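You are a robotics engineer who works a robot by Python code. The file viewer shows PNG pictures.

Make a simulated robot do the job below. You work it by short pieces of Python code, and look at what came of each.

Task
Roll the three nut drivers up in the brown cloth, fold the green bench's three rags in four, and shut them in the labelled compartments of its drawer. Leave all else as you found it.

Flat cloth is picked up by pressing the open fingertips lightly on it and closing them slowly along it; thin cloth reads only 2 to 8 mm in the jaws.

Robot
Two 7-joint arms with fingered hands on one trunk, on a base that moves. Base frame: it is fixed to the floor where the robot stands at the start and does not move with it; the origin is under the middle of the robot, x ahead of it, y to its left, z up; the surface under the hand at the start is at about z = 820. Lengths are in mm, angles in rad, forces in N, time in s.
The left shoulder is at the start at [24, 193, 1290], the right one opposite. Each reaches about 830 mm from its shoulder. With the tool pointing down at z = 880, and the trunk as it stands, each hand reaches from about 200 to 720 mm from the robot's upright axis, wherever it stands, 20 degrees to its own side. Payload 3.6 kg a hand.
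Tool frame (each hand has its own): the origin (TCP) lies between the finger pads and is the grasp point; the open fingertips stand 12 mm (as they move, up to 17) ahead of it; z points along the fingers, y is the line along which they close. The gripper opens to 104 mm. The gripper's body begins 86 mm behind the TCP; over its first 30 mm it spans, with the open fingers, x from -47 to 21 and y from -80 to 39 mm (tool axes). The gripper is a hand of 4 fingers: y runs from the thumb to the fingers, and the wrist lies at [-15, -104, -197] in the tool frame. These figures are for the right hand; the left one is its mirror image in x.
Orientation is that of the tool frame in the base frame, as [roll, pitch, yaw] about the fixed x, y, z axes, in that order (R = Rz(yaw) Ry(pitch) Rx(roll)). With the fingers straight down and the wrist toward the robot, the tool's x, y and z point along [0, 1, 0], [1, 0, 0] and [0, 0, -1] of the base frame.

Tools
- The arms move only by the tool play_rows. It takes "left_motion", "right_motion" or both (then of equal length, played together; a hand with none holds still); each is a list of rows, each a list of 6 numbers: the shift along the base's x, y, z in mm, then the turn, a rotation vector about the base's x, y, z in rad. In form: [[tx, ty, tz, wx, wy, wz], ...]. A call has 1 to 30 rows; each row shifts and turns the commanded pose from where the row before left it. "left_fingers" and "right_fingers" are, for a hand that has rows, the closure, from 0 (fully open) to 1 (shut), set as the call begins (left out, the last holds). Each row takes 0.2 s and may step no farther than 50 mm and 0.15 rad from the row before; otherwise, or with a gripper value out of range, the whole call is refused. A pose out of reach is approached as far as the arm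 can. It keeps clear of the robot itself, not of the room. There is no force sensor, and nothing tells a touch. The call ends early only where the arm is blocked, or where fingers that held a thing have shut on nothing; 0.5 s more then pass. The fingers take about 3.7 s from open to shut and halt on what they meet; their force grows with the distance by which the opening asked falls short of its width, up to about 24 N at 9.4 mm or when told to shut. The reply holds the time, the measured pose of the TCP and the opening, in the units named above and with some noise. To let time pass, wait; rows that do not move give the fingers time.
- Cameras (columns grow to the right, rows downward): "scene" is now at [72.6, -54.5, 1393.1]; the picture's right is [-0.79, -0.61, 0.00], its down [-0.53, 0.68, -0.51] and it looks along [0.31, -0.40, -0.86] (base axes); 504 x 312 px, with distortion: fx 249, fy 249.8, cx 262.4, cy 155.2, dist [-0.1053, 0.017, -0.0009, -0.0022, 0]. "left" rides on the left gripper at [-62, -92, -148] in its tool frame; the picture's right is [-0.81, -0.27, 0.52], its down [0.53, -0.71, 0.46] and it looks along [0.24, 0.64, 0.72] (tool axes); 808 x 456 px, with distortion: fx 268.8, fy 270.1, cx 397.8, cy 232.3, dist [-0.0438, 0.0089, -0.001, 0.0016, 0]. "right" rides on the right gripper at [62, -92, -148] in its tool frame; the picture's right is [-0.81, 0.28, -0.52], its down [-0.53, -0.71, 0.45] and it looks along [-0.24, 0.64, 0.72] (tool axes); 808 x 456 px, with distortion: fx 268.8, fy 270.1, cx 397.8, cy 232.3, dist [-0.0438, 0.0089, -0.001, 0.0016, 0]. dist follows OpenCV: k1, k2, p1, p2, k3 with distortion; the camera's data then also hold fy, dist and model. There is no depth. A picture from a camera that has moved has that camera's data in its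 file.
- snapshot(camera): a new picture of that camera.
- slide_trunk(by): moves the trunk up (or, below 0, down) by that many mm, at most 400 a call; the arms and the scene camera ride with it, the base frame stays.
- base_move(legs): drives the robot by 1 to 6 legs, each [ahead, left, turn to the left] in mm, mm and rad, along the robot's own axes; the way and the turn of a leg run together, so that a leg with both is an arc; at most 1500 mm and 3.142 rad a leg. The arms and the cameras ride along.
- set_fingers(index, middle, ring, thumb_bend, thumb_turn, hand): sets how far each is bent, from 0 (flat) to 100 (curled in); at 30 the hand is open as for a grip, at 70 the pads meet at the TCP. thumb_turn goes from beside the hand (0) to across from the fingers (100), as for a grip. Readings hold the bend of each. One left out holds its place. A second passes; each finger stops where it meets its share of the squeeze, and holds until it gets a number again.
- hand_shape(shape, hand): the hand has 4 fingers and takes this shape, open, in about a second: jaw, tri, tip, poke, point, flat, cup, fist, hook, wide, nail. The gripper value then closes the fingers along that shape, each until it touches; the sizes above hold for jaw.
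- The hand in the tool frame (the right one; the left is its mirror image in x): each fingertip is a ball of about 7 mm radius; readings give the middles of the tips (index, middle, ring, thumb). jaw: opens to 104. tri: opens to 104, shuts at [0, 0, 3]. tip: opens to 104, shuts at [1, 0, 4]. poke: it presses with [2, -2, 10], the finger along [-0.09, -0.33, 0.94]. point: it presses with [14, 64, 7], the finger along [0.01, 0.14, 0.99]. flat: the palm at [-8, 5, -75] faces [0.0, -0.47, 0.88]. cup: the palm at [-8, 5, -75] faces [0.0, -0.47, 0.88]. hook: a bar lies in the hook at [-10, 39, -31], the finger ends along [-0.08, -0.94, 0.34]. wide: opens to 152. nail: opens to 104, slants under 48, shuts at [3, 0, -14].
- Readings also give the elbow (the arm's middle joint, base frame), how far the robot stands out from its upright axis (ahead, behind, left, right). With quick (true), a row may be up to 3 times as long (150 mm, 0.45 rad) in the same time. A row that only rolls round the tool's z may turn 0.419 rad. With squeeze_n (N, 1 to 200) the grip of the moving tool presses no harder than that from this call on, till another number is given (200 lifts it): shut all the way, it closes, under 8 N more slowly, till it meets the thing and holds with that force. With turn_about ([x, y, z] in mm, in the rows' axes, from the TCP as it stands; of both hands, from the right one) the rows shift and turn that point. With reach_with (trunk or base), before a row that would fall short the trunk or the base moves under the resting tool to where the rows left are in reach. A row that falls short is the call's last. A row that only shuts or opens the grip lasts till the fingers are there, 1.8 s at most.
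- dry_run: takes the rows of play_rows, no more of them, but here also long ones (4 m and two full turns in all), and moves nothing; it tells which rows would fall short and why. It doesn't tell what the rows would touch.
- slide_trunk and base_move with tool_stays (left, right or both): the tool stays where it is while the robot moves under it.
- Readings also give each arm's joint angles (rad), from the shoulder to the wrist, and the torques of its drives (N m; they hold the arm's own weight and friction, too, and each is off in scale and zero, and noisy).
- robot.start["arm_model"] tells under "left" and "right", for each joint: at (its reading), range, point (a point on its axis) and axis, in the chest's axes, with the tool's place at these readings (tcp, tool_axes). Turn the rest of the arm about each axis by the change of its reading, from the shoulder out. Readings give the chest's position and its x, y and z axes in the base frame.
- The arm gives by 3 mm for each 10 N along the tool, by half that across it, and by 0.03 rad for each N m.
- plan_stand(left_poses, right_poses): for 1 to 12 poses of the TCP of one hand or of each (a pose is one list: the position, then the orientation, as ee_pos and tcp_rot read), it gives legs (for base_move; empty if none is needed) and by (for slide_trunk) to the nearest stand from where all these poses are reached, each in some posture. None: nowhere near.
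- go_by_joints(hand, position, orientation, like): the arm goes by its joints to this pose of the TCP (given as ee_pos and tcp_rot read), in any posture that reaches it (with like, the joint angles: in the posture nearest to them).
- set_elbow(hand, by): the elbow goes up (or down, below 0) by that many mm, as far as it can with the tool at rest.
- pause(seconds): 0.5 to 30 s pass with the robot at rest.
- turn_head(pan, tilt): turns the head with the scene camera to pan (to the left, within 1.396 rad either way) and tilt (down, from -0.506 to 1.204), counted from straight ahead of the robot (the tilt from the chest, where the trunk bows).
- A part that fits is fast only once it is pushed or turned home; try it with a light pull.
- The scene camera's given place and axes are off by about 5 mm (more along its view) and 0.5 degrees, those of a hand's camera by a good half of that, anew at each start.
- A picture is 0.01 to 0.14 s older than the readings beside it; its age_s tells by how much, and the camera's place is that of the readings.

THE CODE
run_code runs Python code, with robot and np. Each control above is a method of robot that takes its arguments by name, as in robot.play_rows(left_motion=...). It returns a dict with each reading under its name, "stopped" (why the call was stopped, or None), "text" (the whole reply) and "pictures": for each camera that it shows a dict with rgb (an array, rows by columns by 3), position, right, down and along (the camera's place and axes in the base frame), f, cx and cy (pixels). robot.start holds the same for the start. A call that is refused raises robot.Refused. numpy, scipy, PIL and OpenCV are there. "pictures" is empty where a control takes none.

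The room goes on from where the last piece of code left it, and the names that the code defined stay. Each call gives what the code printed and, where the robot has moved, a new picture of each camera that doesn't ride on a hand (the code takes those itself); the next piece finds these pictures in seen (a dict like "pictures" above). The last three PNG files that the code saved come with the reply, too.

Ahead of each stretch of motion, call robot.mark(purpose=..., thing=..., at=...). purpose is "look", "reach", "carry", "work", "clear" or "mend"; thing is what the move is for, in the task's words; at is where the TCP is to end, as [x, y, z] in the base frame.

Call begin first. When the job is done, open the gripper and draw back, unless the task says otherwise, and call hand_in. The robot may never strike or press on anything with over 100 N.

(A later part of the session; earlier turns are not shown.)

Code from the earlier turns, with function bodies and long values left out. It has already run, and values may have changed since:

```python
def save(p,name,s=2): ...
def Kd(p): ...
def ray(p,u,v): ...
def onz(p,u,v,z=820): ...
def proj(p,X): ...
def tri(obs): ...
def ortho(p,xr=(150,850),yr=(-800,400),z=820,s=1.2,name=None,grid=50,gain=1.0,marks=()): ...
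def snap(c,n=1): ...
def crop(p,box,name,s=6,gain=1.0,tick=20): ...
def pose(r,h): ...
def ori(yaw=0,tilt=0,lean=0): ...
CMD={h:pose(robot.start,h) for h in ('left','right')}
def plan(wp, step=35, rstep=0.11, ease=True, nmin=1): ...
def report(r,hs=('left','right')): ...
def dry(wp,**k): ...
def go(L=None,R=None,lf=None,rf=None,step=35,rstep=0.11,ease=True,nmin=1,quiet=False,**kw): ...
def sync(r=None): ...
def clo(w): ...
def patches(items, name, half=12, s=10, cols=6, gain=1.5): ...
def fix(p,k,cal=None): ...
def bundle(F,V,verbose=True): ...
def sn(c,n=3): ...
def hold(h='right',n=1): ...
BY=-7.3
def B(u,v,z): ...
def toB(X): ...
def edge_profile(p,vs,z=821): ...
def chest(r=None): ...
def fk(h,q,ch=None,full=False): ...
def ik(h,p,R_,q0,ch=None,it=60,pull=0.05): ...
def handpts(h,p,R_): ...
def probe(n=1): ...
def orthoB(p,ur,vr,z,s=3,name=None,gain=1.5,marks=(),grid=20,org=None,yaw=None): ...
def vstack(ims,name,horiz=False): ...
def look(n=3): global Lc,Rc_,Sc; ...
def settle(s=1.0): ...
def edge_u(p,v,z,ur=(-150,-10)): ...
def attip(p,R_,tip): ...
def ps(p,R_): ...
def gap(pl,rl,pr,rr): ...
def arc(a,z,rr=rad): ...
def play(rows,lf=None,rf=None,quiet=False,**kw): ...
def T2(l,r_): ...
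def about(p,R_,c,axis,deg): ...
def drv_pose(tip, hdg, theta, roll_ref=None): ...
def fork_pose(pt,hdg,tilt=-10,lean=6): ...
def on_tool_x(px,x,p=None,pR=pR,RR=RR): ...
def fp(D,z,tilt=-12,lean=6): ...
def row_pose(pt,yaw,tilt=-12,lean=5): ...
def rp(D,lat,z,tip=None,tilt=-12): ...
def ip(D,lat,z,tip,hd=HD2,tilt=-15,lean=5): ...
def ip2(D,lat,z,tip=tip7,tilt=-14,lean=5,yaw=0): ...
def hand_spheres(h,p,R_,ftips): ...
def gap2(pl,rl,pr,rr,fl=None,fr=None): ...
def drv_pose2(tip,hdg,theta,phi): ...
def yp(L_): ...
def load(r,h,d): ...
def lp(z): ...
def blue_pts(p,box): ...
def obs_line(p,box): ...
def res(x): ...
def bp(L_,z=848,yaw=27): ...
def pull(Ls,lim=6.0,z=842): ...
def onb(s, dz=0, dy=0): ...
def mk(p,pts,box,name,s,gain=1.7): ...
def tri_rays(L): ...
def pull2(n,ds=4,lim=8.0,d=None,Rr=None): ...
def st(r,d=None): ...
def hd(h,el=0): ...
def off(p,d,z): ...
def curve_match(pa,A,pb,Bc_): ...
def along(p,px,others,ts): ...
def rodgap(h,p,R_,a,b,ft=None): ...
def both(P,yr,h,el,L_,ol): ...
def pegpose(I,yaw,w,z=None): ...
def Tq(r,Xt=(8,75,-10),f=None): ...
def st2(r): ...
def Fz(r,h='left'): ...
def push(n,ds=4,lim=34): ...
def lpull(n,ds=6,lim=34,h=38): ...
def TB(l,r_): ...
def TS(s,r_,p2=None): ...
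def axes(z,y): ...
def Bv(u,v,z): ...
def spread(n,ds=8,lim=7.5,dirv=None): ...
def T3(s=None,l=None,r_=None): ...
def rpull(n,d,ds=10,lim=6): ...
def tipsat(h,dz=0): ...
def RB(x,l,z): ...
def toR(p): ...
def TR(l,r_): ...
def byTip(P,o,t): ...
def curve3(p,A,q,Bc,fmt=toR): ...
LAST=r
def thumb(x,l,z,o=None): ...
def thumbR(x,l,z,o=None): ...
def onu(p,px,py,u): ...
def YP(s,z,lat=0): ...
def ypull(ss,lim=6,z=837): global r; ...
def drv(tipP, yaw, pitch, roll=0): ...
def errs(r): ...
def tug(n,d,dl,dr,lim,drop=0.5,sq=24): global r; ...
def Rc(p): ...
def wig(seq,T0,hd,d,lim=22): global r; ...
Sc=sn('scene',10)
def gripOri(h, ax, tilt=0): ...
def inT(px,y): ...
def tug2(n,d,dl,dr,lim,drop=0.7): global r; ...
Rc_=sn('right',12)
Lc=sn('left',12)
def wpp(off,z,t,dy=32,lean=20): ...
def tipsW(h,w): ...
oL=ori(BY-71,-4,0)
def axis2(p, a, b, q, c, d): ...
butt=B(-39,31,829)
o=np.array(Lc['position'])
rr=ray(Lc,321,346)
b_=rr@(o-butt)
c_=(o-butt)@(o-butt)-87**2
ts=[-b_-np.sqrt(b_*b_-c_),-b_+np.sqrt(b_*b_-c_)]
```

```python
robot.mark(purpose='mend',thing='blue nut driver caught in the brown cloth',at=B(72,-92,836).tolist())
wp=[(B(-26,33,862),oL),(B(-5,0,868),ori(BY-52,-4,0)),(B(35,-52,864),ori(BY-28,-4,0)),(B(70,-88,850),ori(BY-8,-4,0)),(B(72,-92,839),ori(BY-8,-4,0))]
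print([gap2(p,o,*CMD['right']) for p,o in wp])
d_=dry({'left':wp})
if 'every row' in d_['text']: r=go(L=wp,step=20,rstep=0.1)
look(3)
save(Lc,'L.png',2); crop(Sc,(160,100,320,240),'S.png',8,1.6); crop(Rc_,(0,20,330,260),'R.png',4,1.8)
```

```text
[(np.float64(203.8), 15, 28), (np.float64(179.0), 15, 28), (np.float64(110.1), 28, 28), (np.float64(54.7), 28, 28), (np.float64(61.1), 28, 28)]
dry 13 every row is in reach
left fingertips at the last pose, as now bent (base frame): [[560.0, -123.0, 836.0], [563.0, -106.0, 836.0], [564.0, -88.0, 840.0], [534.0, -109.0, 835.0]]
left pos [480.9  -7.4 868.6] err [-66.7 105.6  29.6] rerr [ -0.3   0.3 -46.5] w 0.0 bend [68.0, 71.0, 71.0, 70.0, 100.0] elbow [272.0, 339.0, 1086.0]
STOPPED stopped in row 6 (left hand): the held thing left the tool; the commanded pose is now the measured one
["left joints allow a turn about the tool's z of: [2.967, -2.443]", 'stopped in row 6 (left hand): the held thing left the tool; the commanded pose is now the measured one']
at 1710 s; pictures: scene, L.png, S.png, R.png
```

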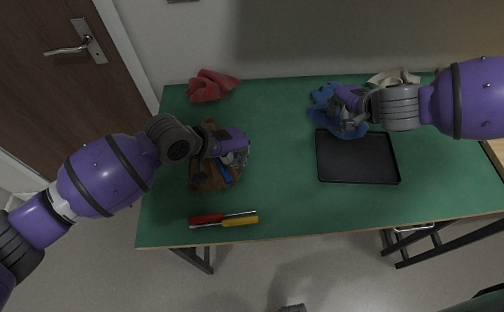

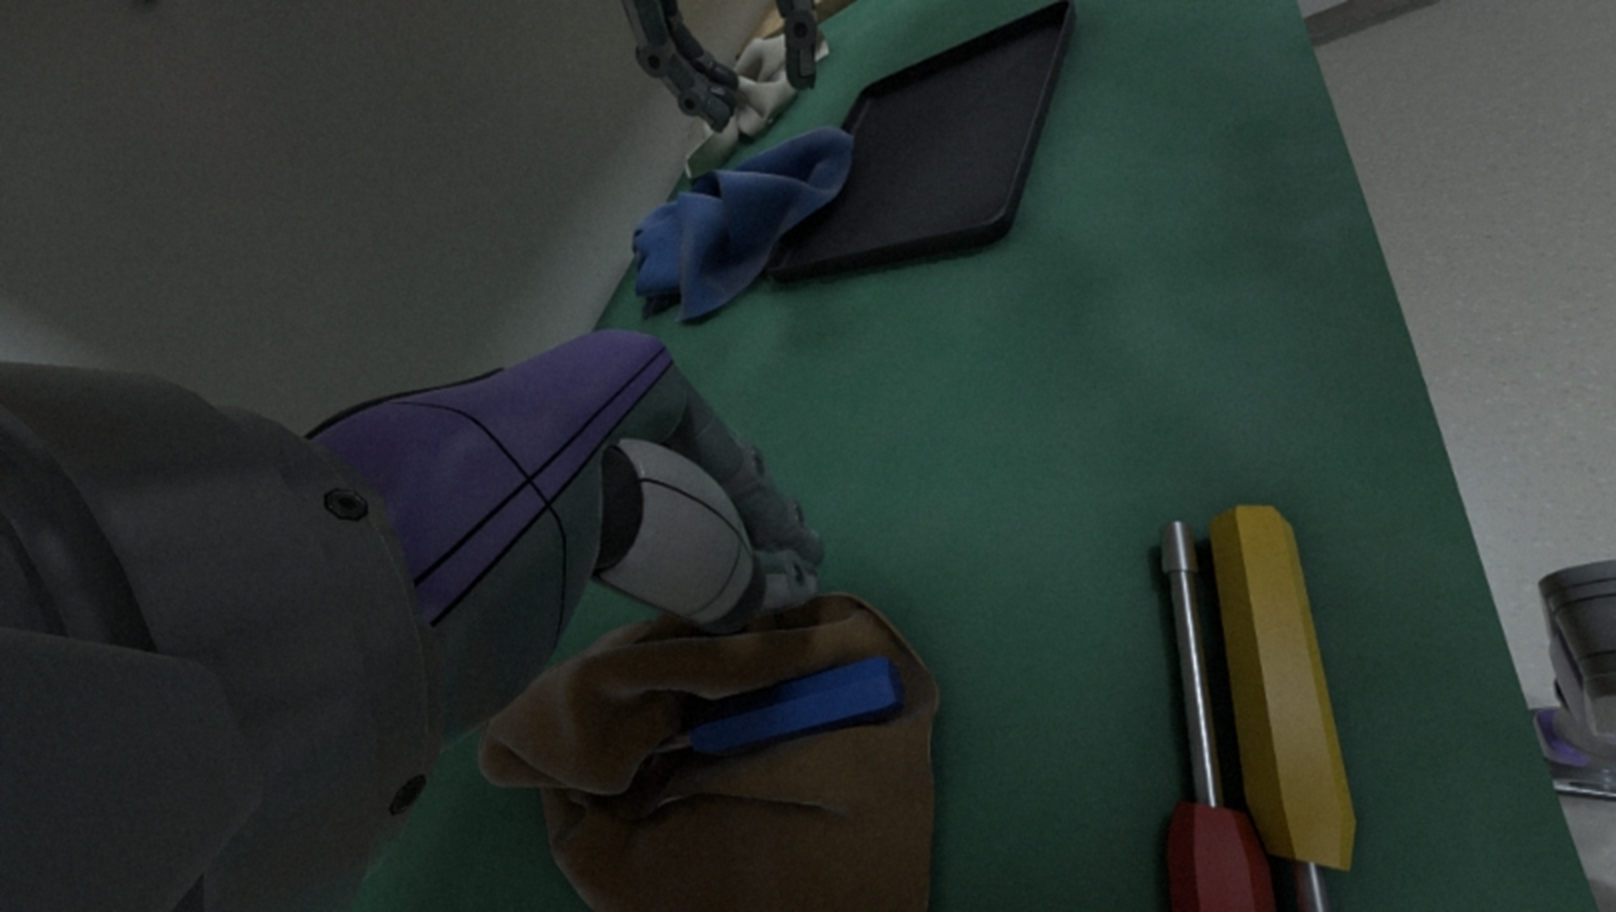

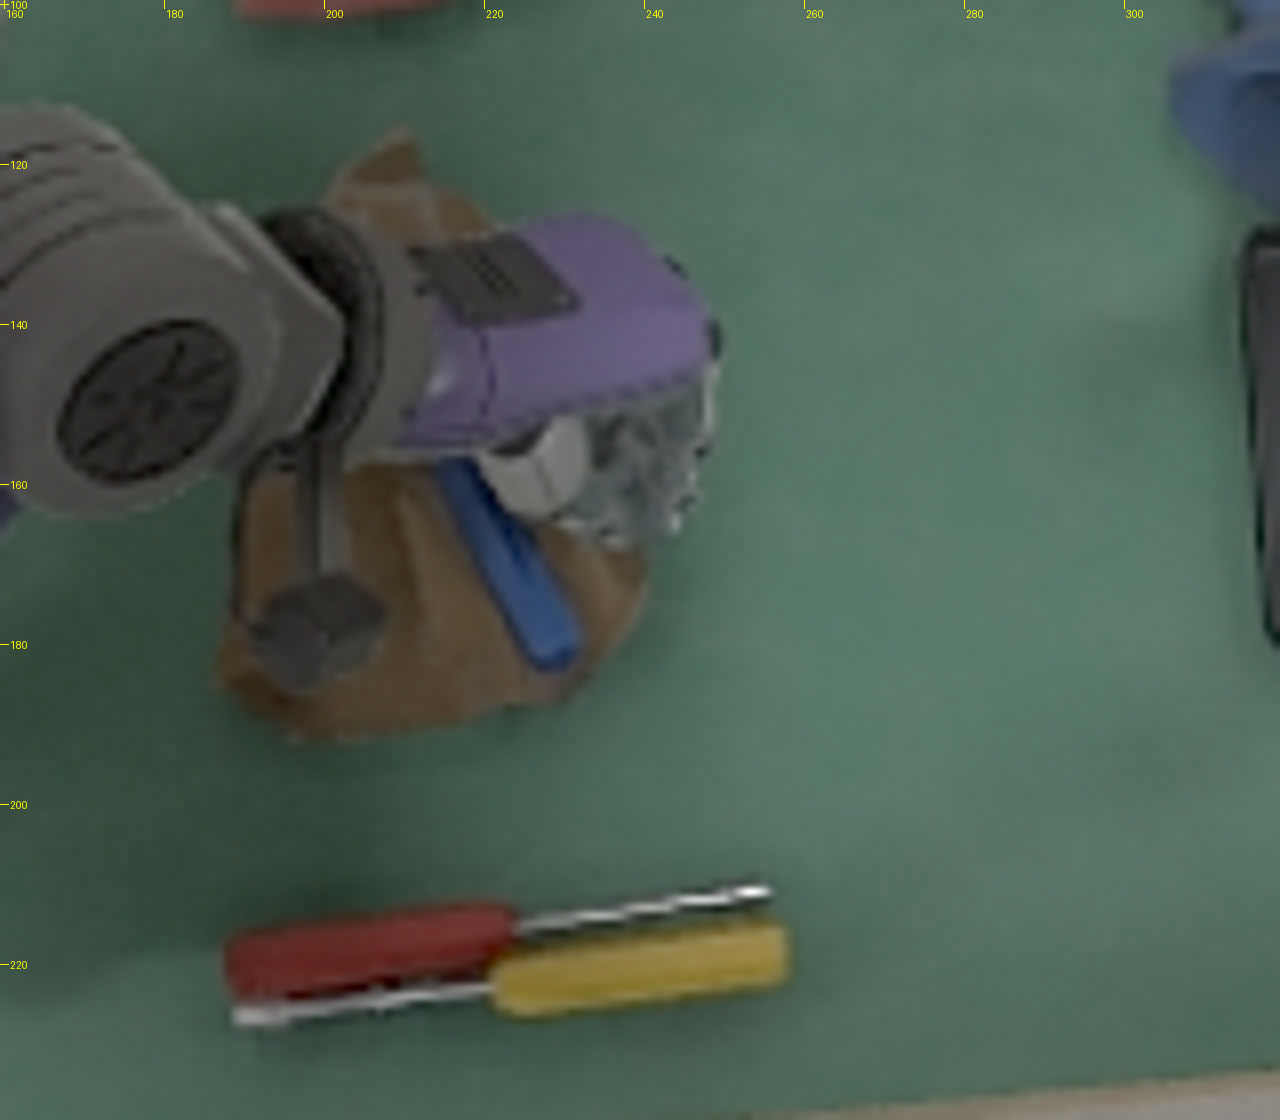

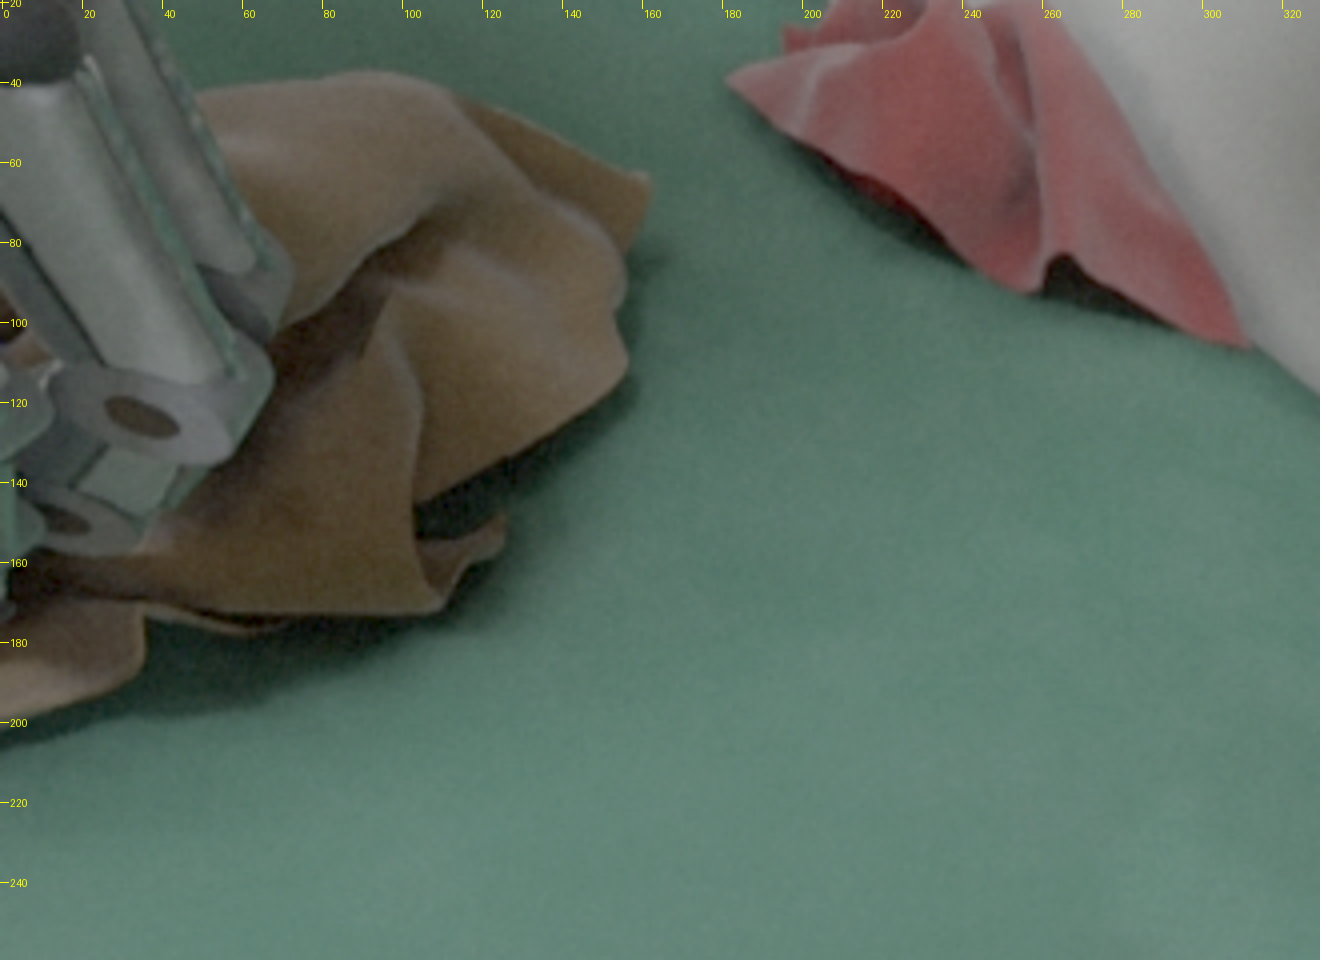

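```python
crop(Lc,(300,300,490,420),'L.png',7,1.8)
print(T3((228.6,181.8),(447,343),None))
for z in (828,832,836): print(z,toB(onz(Lc,346,370,z)).round(),toB(onz(Lc,447,343,z)).round())
```

```text
(array([-40.,  30., 836.]), array([0.1, 0.1]), 53)
828 [ 46.  67. 828.] [-36.  29. 828.]
832 [ 43.  67. 832.] [-38.  30. 832.]
836 [ 39.  67. 836.] [-40.  30. 836.]
at 1710 s; pictures: L.png
```

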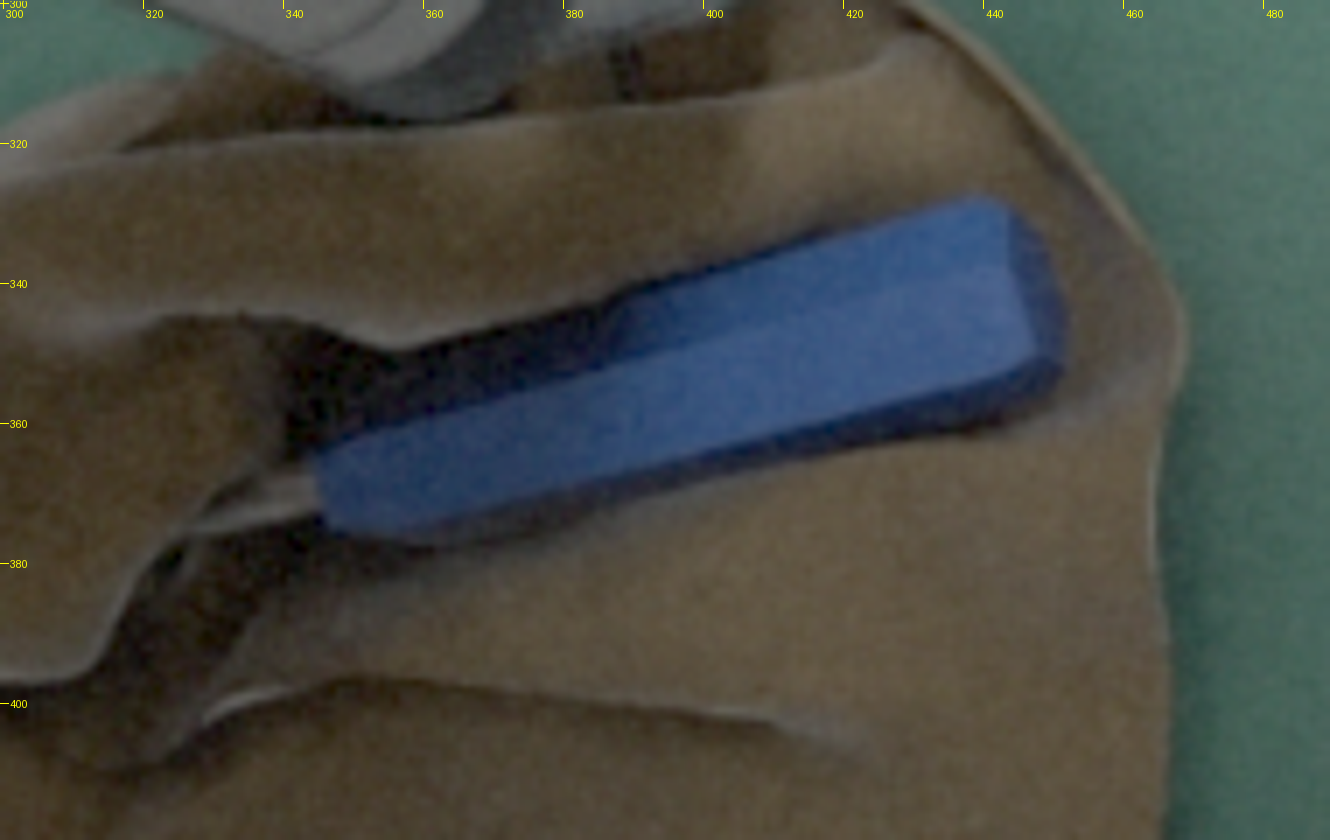

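```python
robot.mark(purpose='mend',thing='blue nut driver',at=B(-9,45,836).tolist())
oL=ori(BY-65,-2,0)
r=go(L=[(B(-9,30,872),ori(BY-60,-3,0)),(B(-9,45,860),oL)],lf=clo(30),step=8,quiet=True)
look(2)
crop(Lc,(300,220,490,380),'L0.png',6,1.8)
print(r['left_gripper_width'])
P=[B(-40,30,836),B(39,67,835)]
print([proj(Lc,x).round() for x in P])
```

```text
30.0
[array([450., 272.]), array([357., 326.])]
at 1711 s; pictures: scene, L0.png
```

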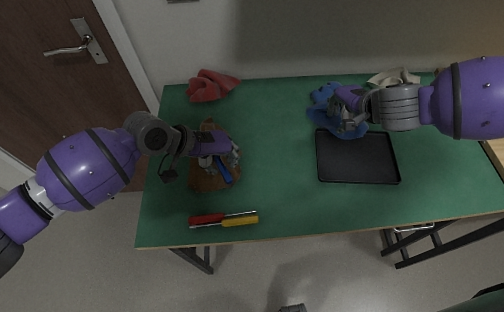

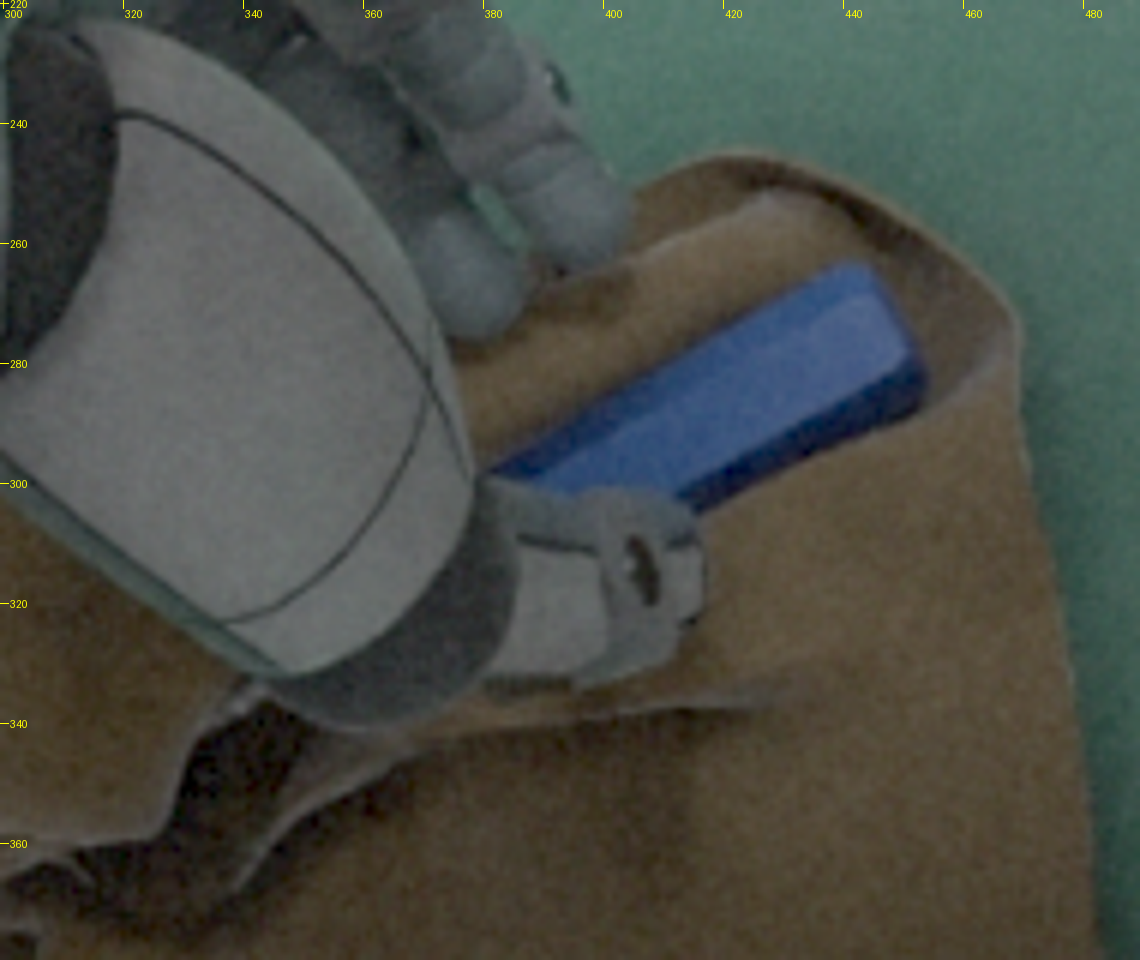

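```python
r=go(L=[(B(-9,45,834),oL)],step=8)
r=play(hold('left',4),lf=1,squeeze_n=12)
print(r['left_fingertips'])
look(2)
crop(Lc,(280,220,490,390),'L0.png',6,1.8)
```

```text
left pos [485.   32.5 835.3] err [ 0.3 -0.7  1.3] rerr [-0.5 -0.2  0.3] w 30.2 bend [58.0, 58.0, 58.0, 58.0, 100.0] elbow [271.0, 350.0, 1094.0]
["left joints allow a turn about the tool's z of: [2.618, -2.967]"]
left pos [485.2  32.9 835.3] err [ 0.5 -0.3  1.3] rerr [-0.4 -0.1  0.2] w 9.5 bend [66.0, 68.0, 69.0, 63.0, 100.0] elbow [272.0, 350.0, 1094.0]
["left joints allow a turn about the tool's z of: [2.618, -2.967]"]
[[-6.9, 11.6, 5.6], [10.1, 10.0, 4.7], [27.5, 8.6, 1.6], [-1.2, -19.8, 4.2]]
at 1716 s; pictures: scene, L0.png
```

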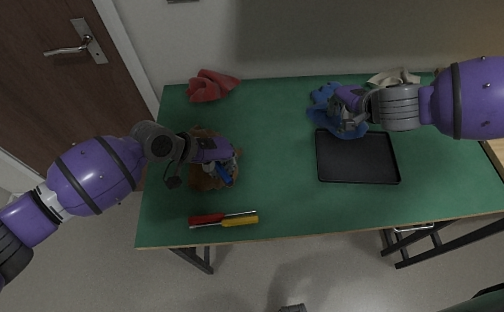

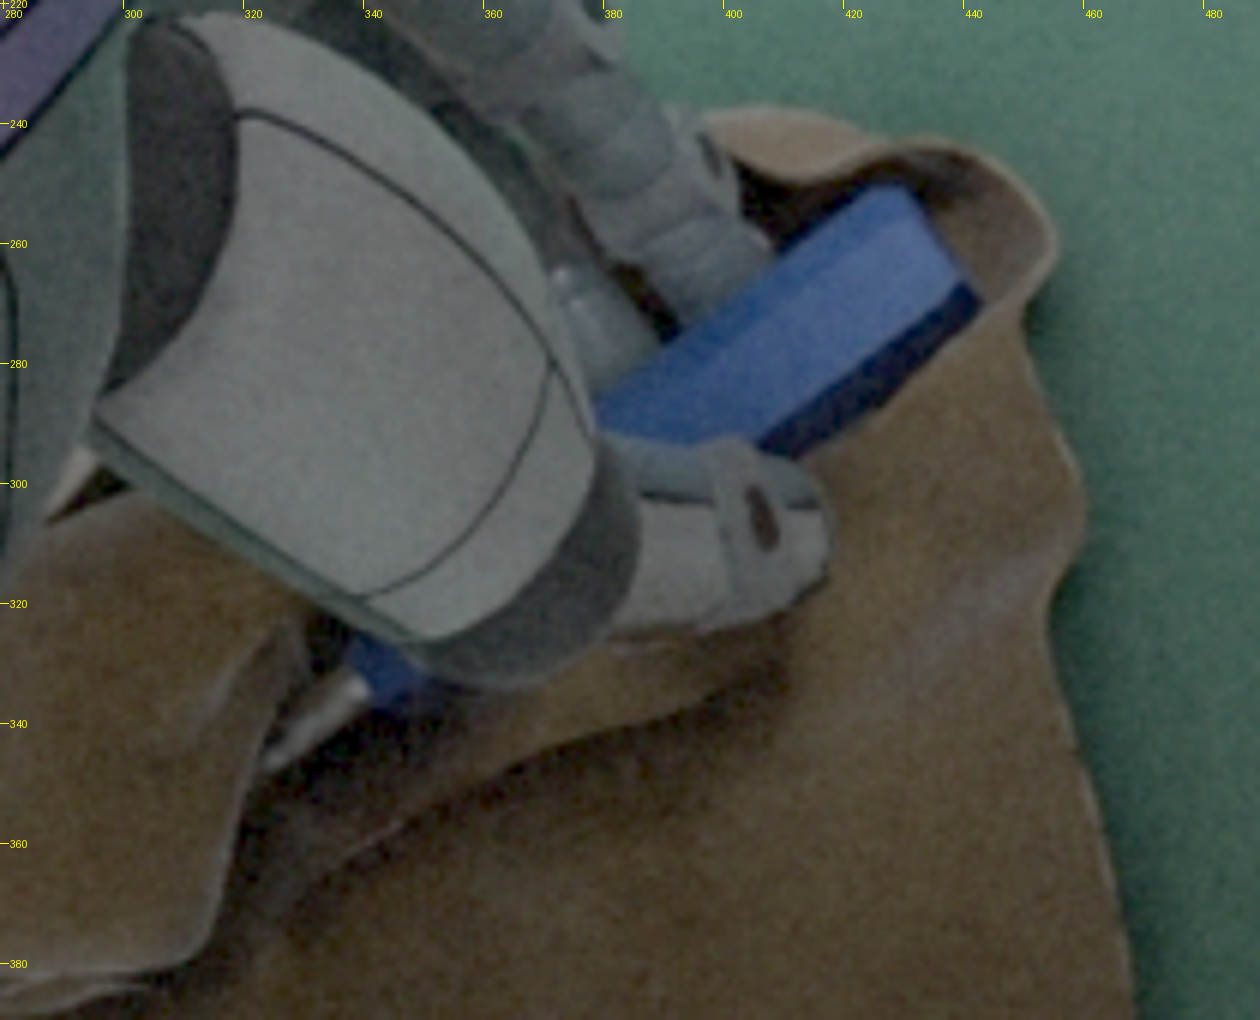

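```python
robot.mark(purpose='mend',thing='blue nut driver caught in the brown cloth',at=B(70,-74,836).tolist())
wp=[(B(-8,43,856),oL),(B(8,12,862),ori(BY-50,-2,0)),(B(40,-38,860),ori(BY-28,-2,0)),(B(68,-70,848),ori(BY-9,-2,0)),(B(70,-74,838),ori(BY-9,-2,0))]
d_=dry({'left':wp})
if 'every row' in d_['text']: r=go(L=wp,step=16,rstep=0.09)
look(3)
save(Lc,'L.png',2); crop(Sc,(160,100,320,240),'S.png',8,1.6); crop(Rc_,(0,20,330,260),'R.png',4,1.8)
```

```text
dry 12 every row is in reach
left fingertips at the last pose, as now bent (base frame): [[557.0, -105.0, 833.0], [561.0, -87.0, 834.0], [565.0, -70.0, 837.0], [530.0, -90.0, 833.0]]
left pos [547.8 -95.  838.2] err [-0.1 -0.1  0.2] rerr [-0.2  0.1 -0.2] w 6.7 bend [65.0, 68.0, 70.0, 64.0, 100.0] elbow [277.0, 187.0, 1042.0]
["left joints allow a turn about the tool's z of: [1.571, -1.047]"]
at 1721 s; pictures: scene, L.png, S.png, R.png
```

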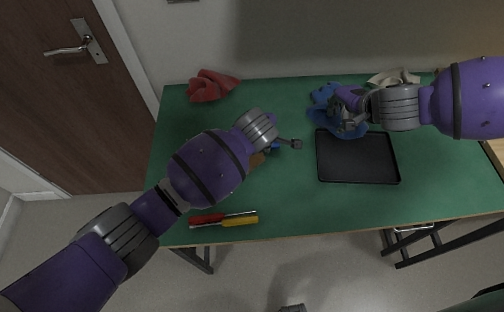

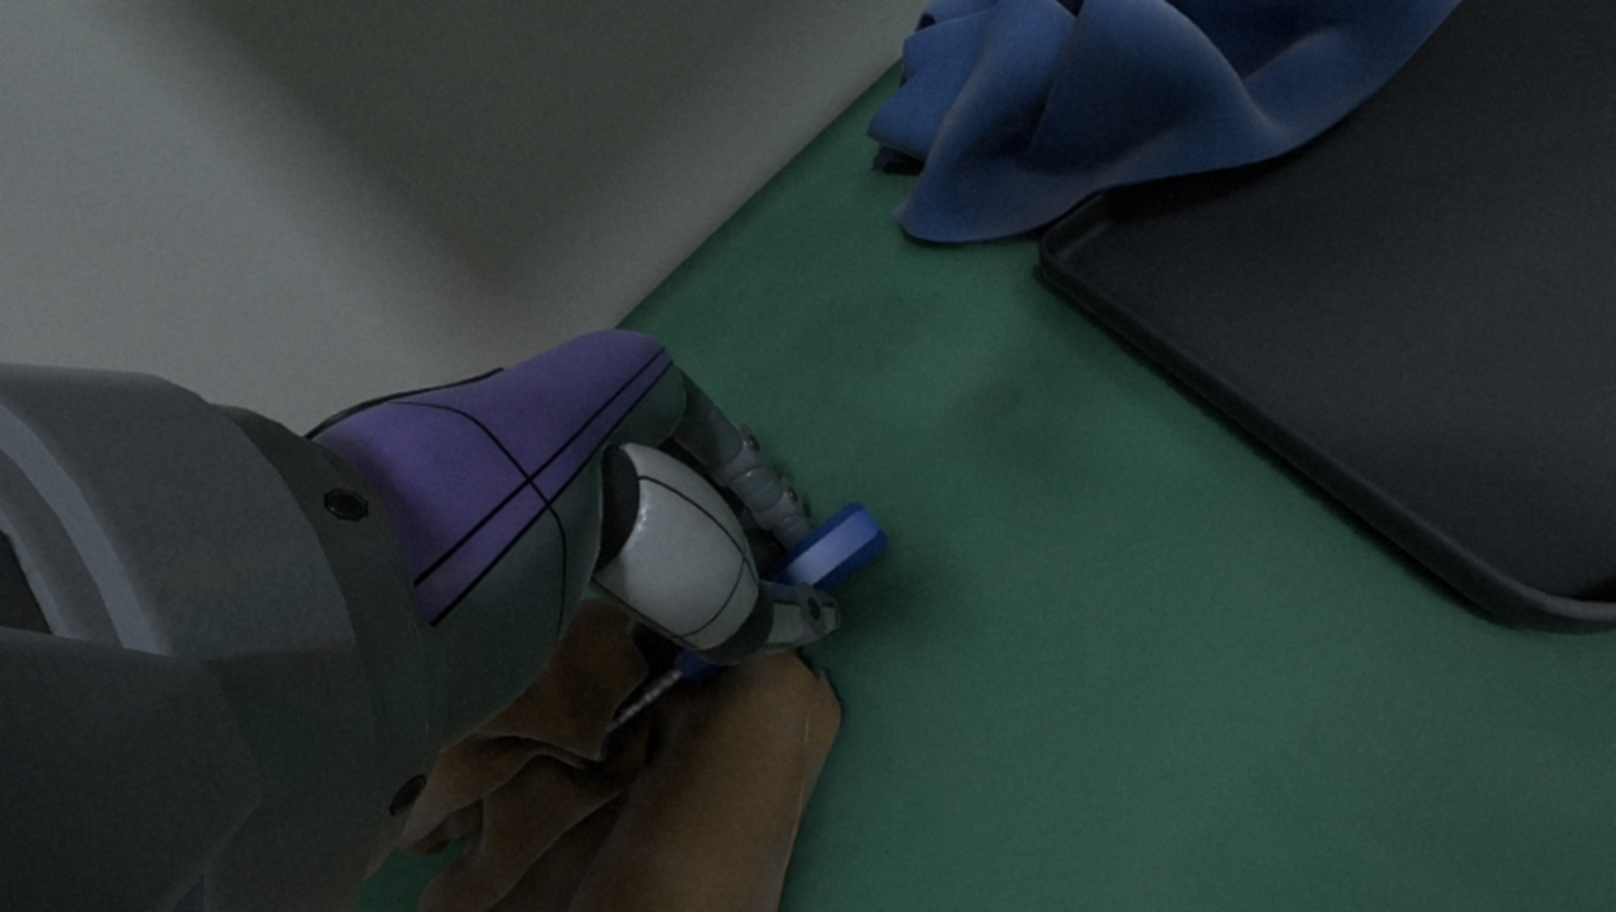

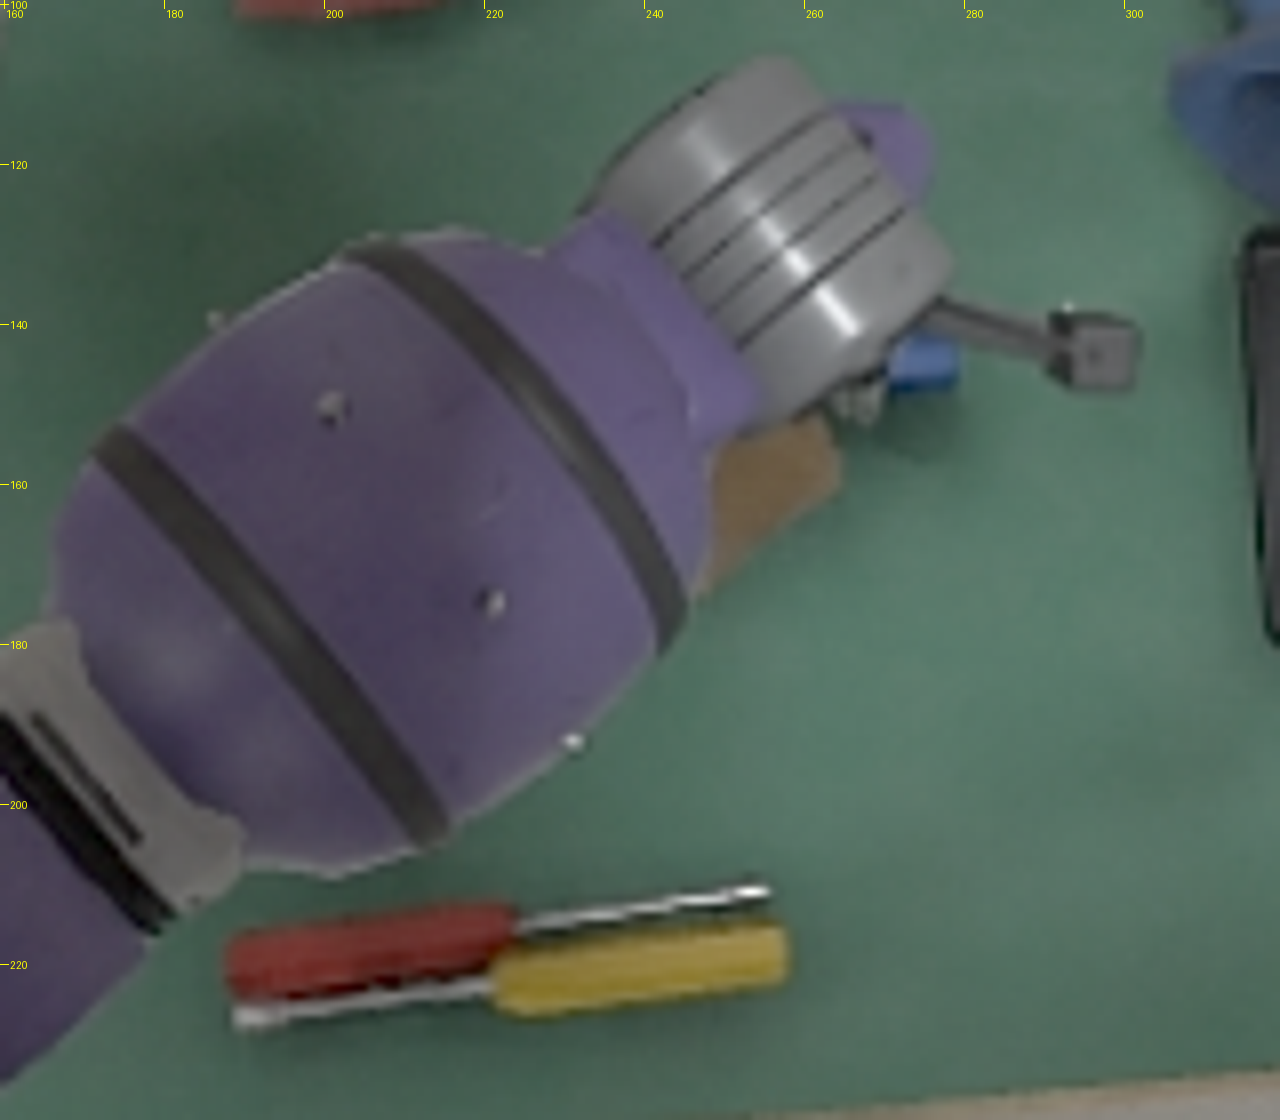

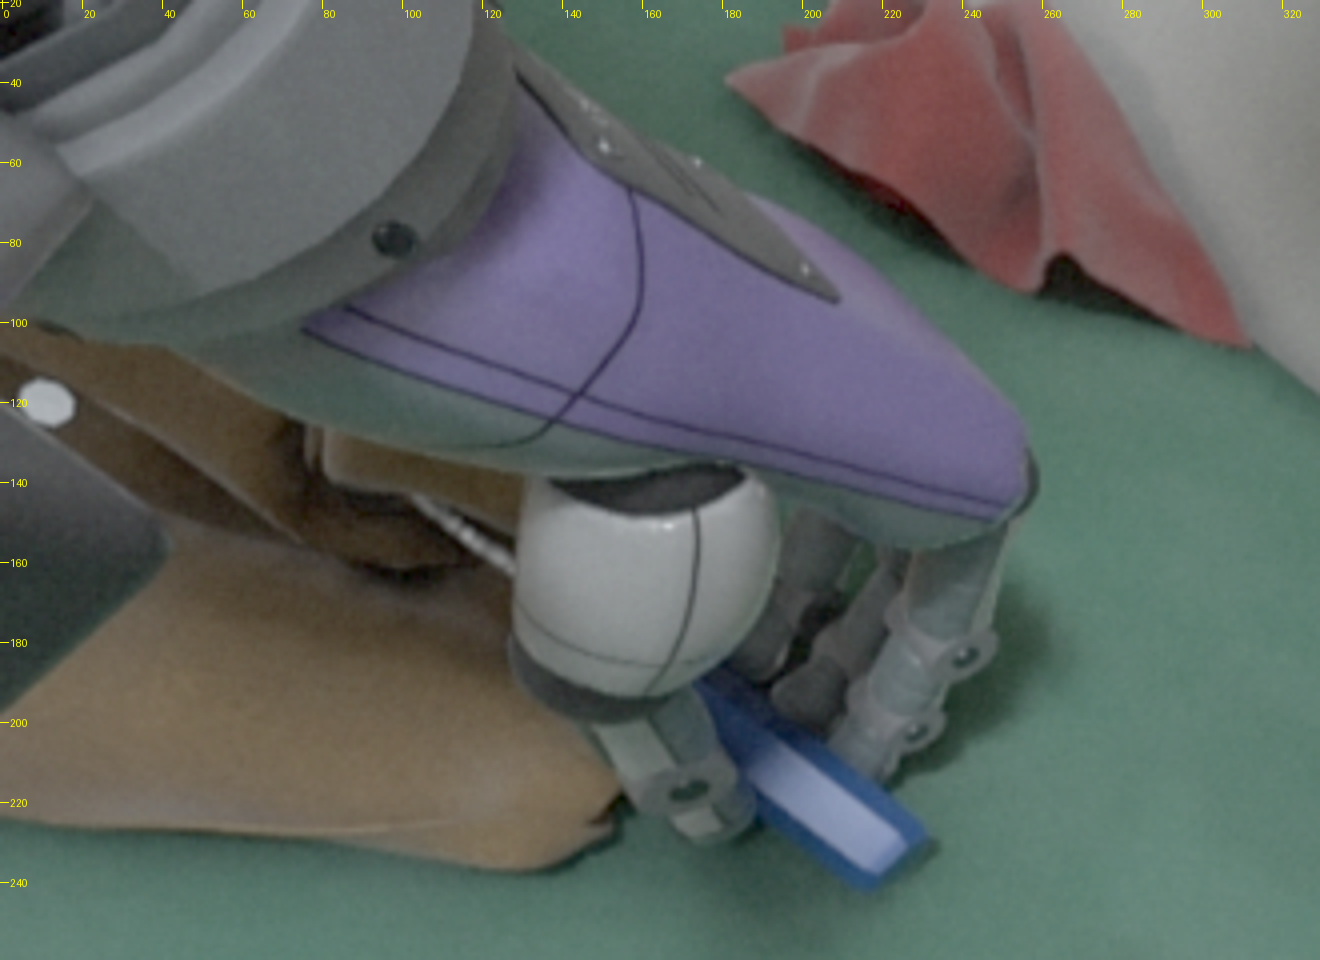

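```python
o_=ori(BY-9,-2,0)
r=go(L=[(B(70,-77,833),o_)],step=6,quiet=True)
r=play(hold('left',2),lf=clo(30),quiet=True)
wp=[(B(70,-77,875),o_),(B(30,10,905),ori(BY-8,-4,0)),(B(-45,120,900),ori(BY-5,-4,0))]
d_=dry({'left':wp})
if 'every row' in d_['text']: r=go(L=wp,lf=clo(50))
look(3)
save(Lc,'L.png',2); crop(Sc,(160,100,320,240),'S.png',8,1.6); crop(Rc_,(0,20,330,260),'R.png',4,1.8)
```

```text
dry 10 every row is in reach
left fingertips at the last pose, as now bent (base frame): [[479.0, 102.0, 897.0], [483.0, 118.0, 897.0], [486.0, 134.0, 901.0], [435.0, 117.0, 895.0]]
left pos [458.1 111.6 900.3] err [-0.4 -0.5  0.3] rerr [-0.2 -0.2 -0. ] w 49.3 bend [51.0, 51.0, 51.0, 51.0, 100.0] elbow [181.0, 389.0, 1065.0]
["left joints allow a turn about the tool's z of: [4.189, -1.571]"]
at 1729 s; pictures: scene, L.png, S.png, R.png
```

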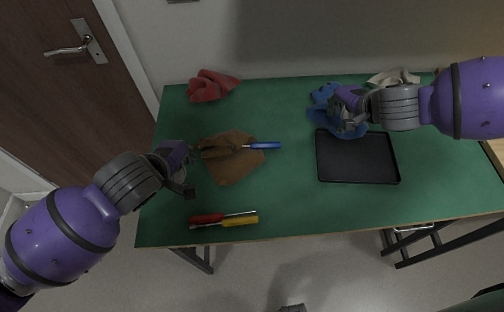

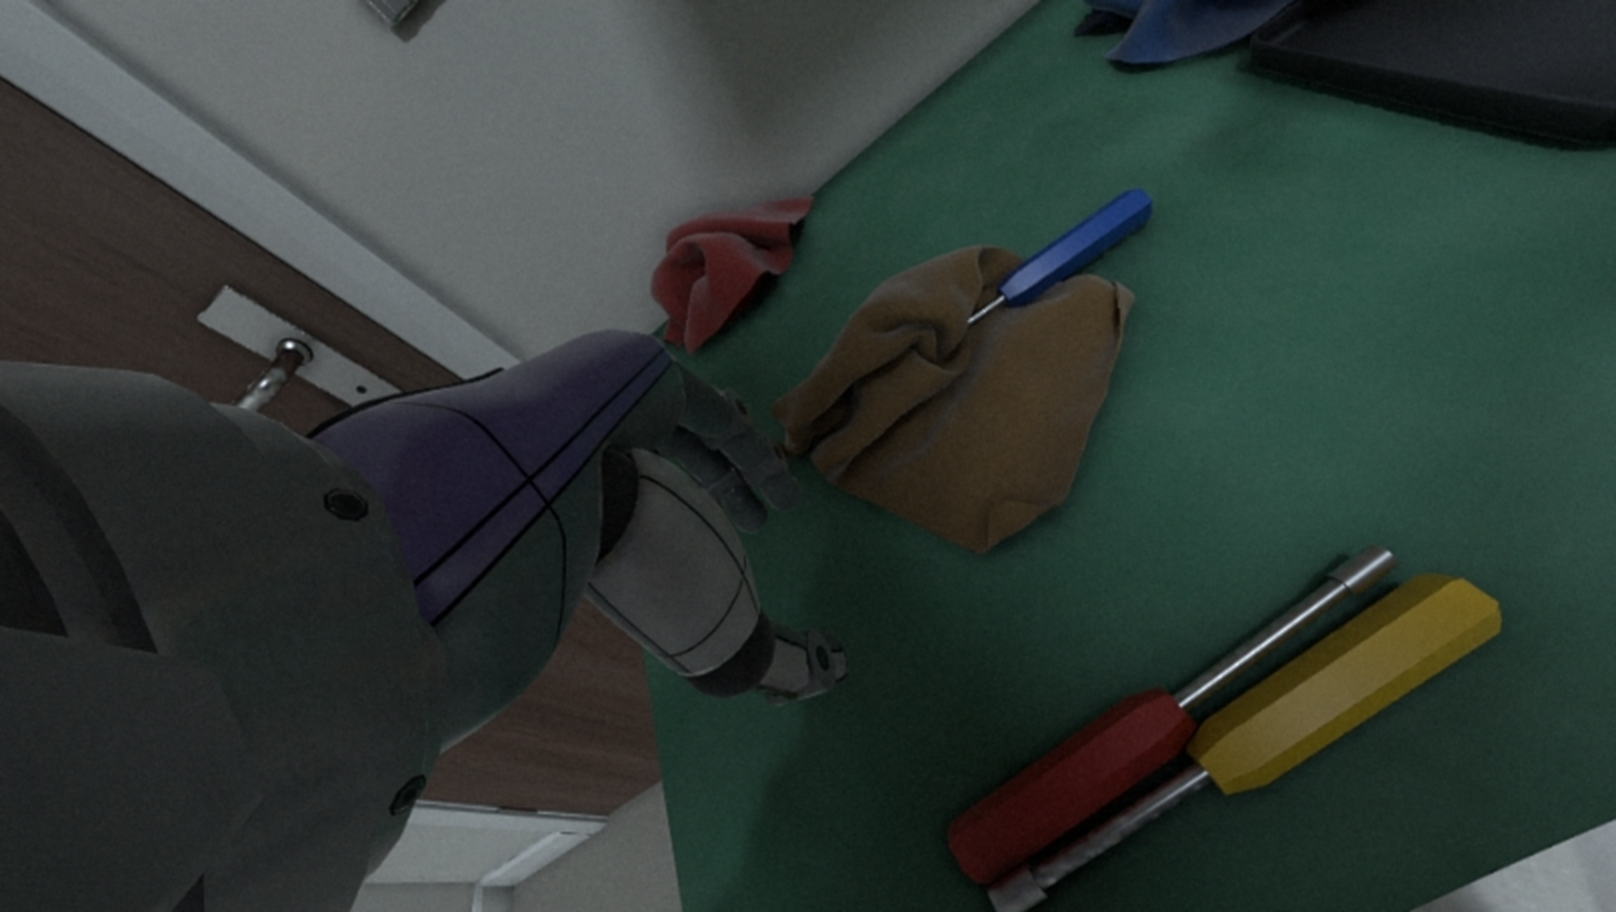

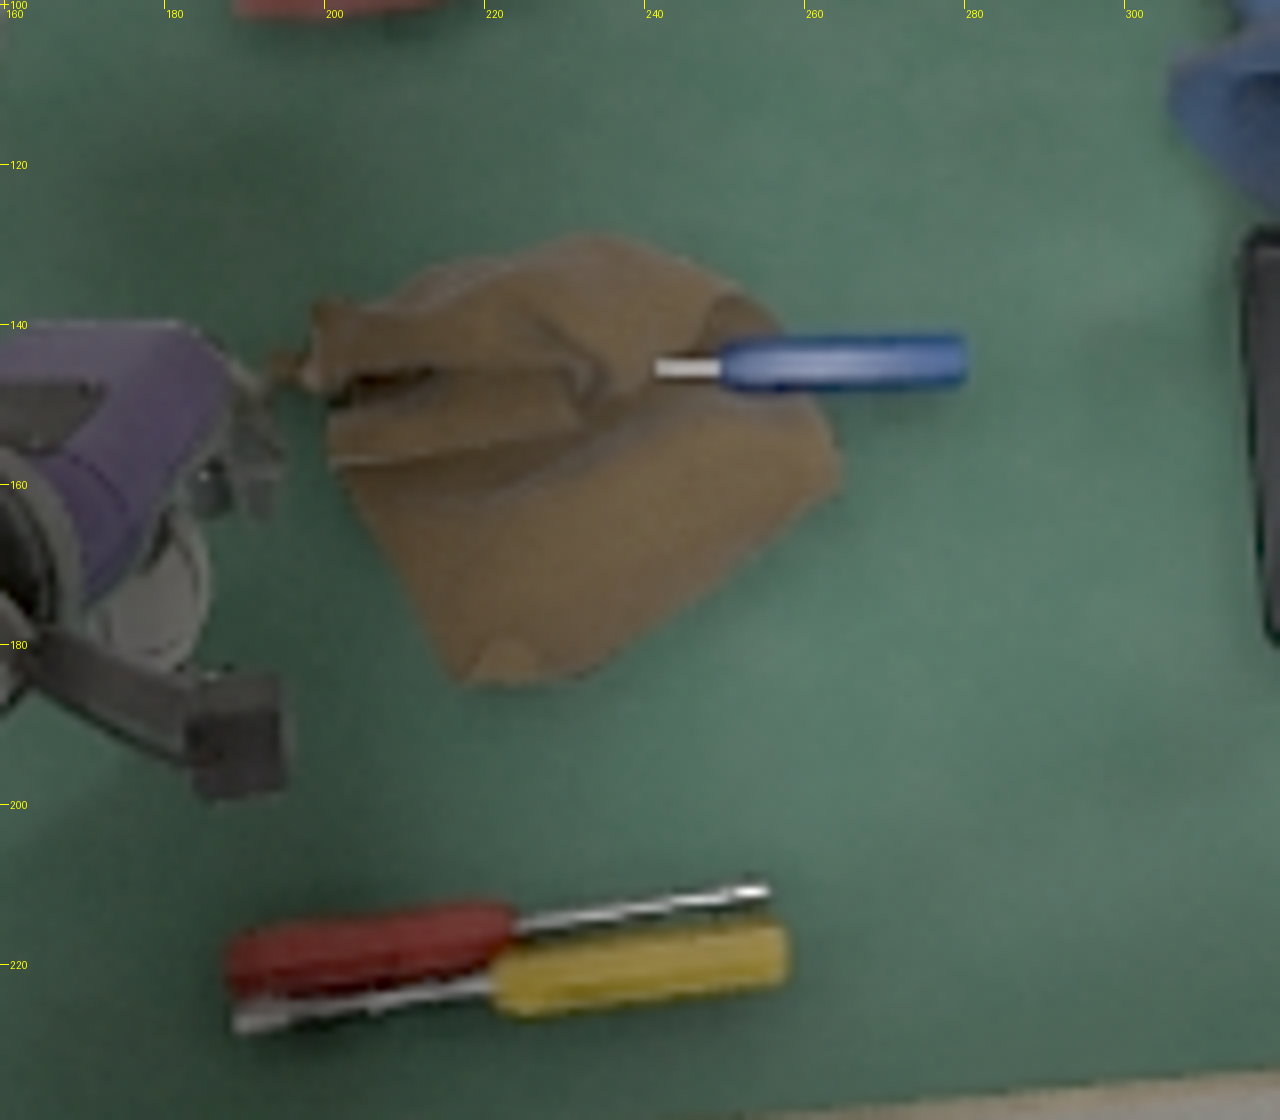

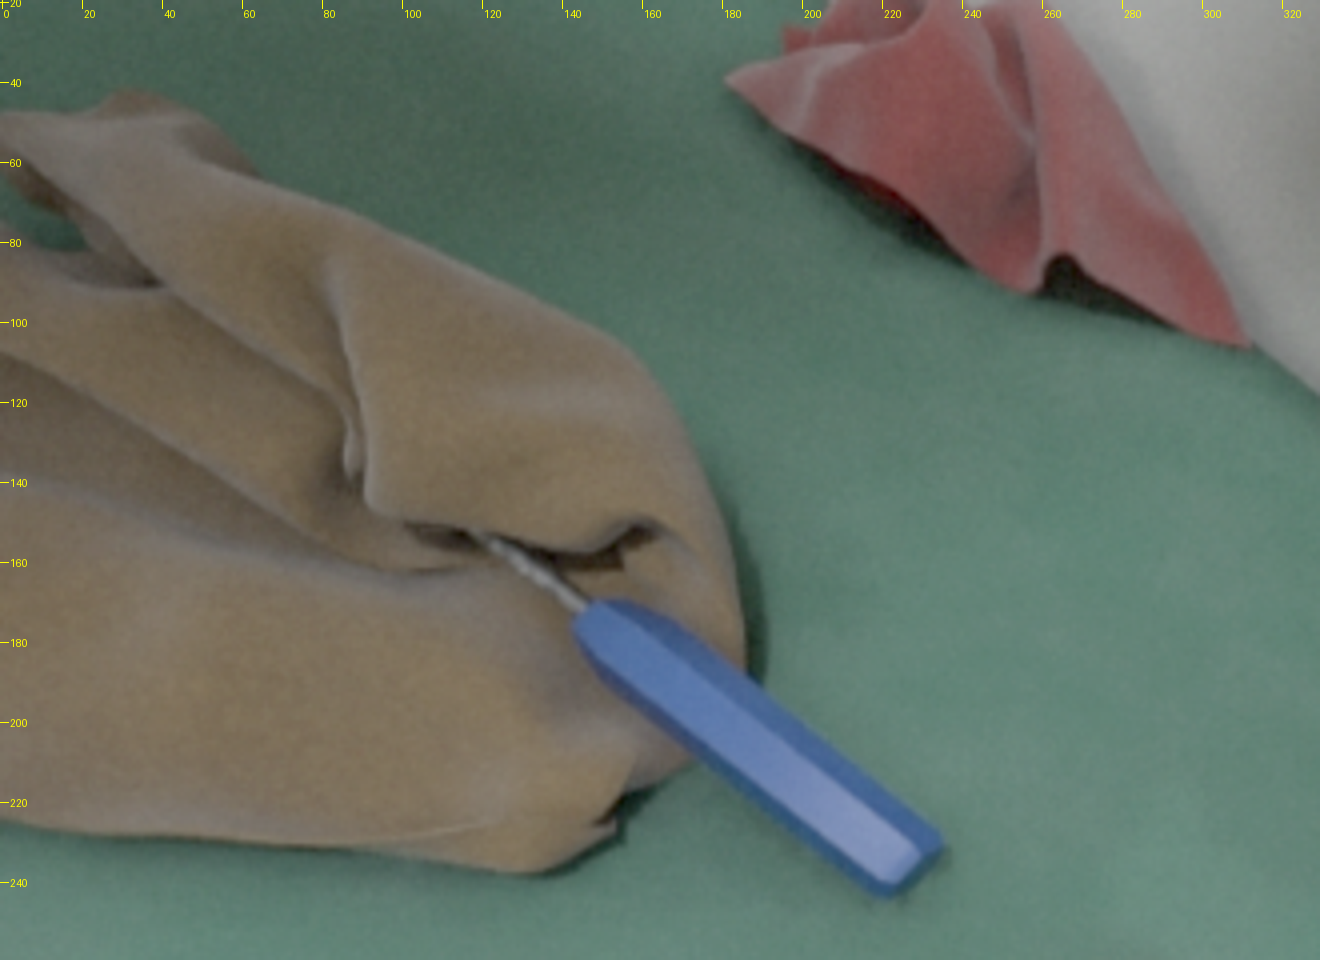

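```python
print('neck',T3((249.7,145.6),(502,148.5),(145,172)))
print('butt',T3((280,144.3),(572.5,100),(227,236)))
print('entry',T3((241.5,145.5),(484,161.5),(119,153.5)))
orthoB(Lc,(-100,160),(-130,180),824,4,'O.png',1.8)
```

```text
neck (array([ 67., -27., 836.]), array([1. , 0.6, 1.3]), 195)
butt (array([  69., -112.,  831.]), array([0.1, 1.1, 0.9]), 267)
entry (array([ 66.,  -4., 839.]), array([1.4, 1.3, 0.9]), 177)
at 1729 s; pictures: O.png
```

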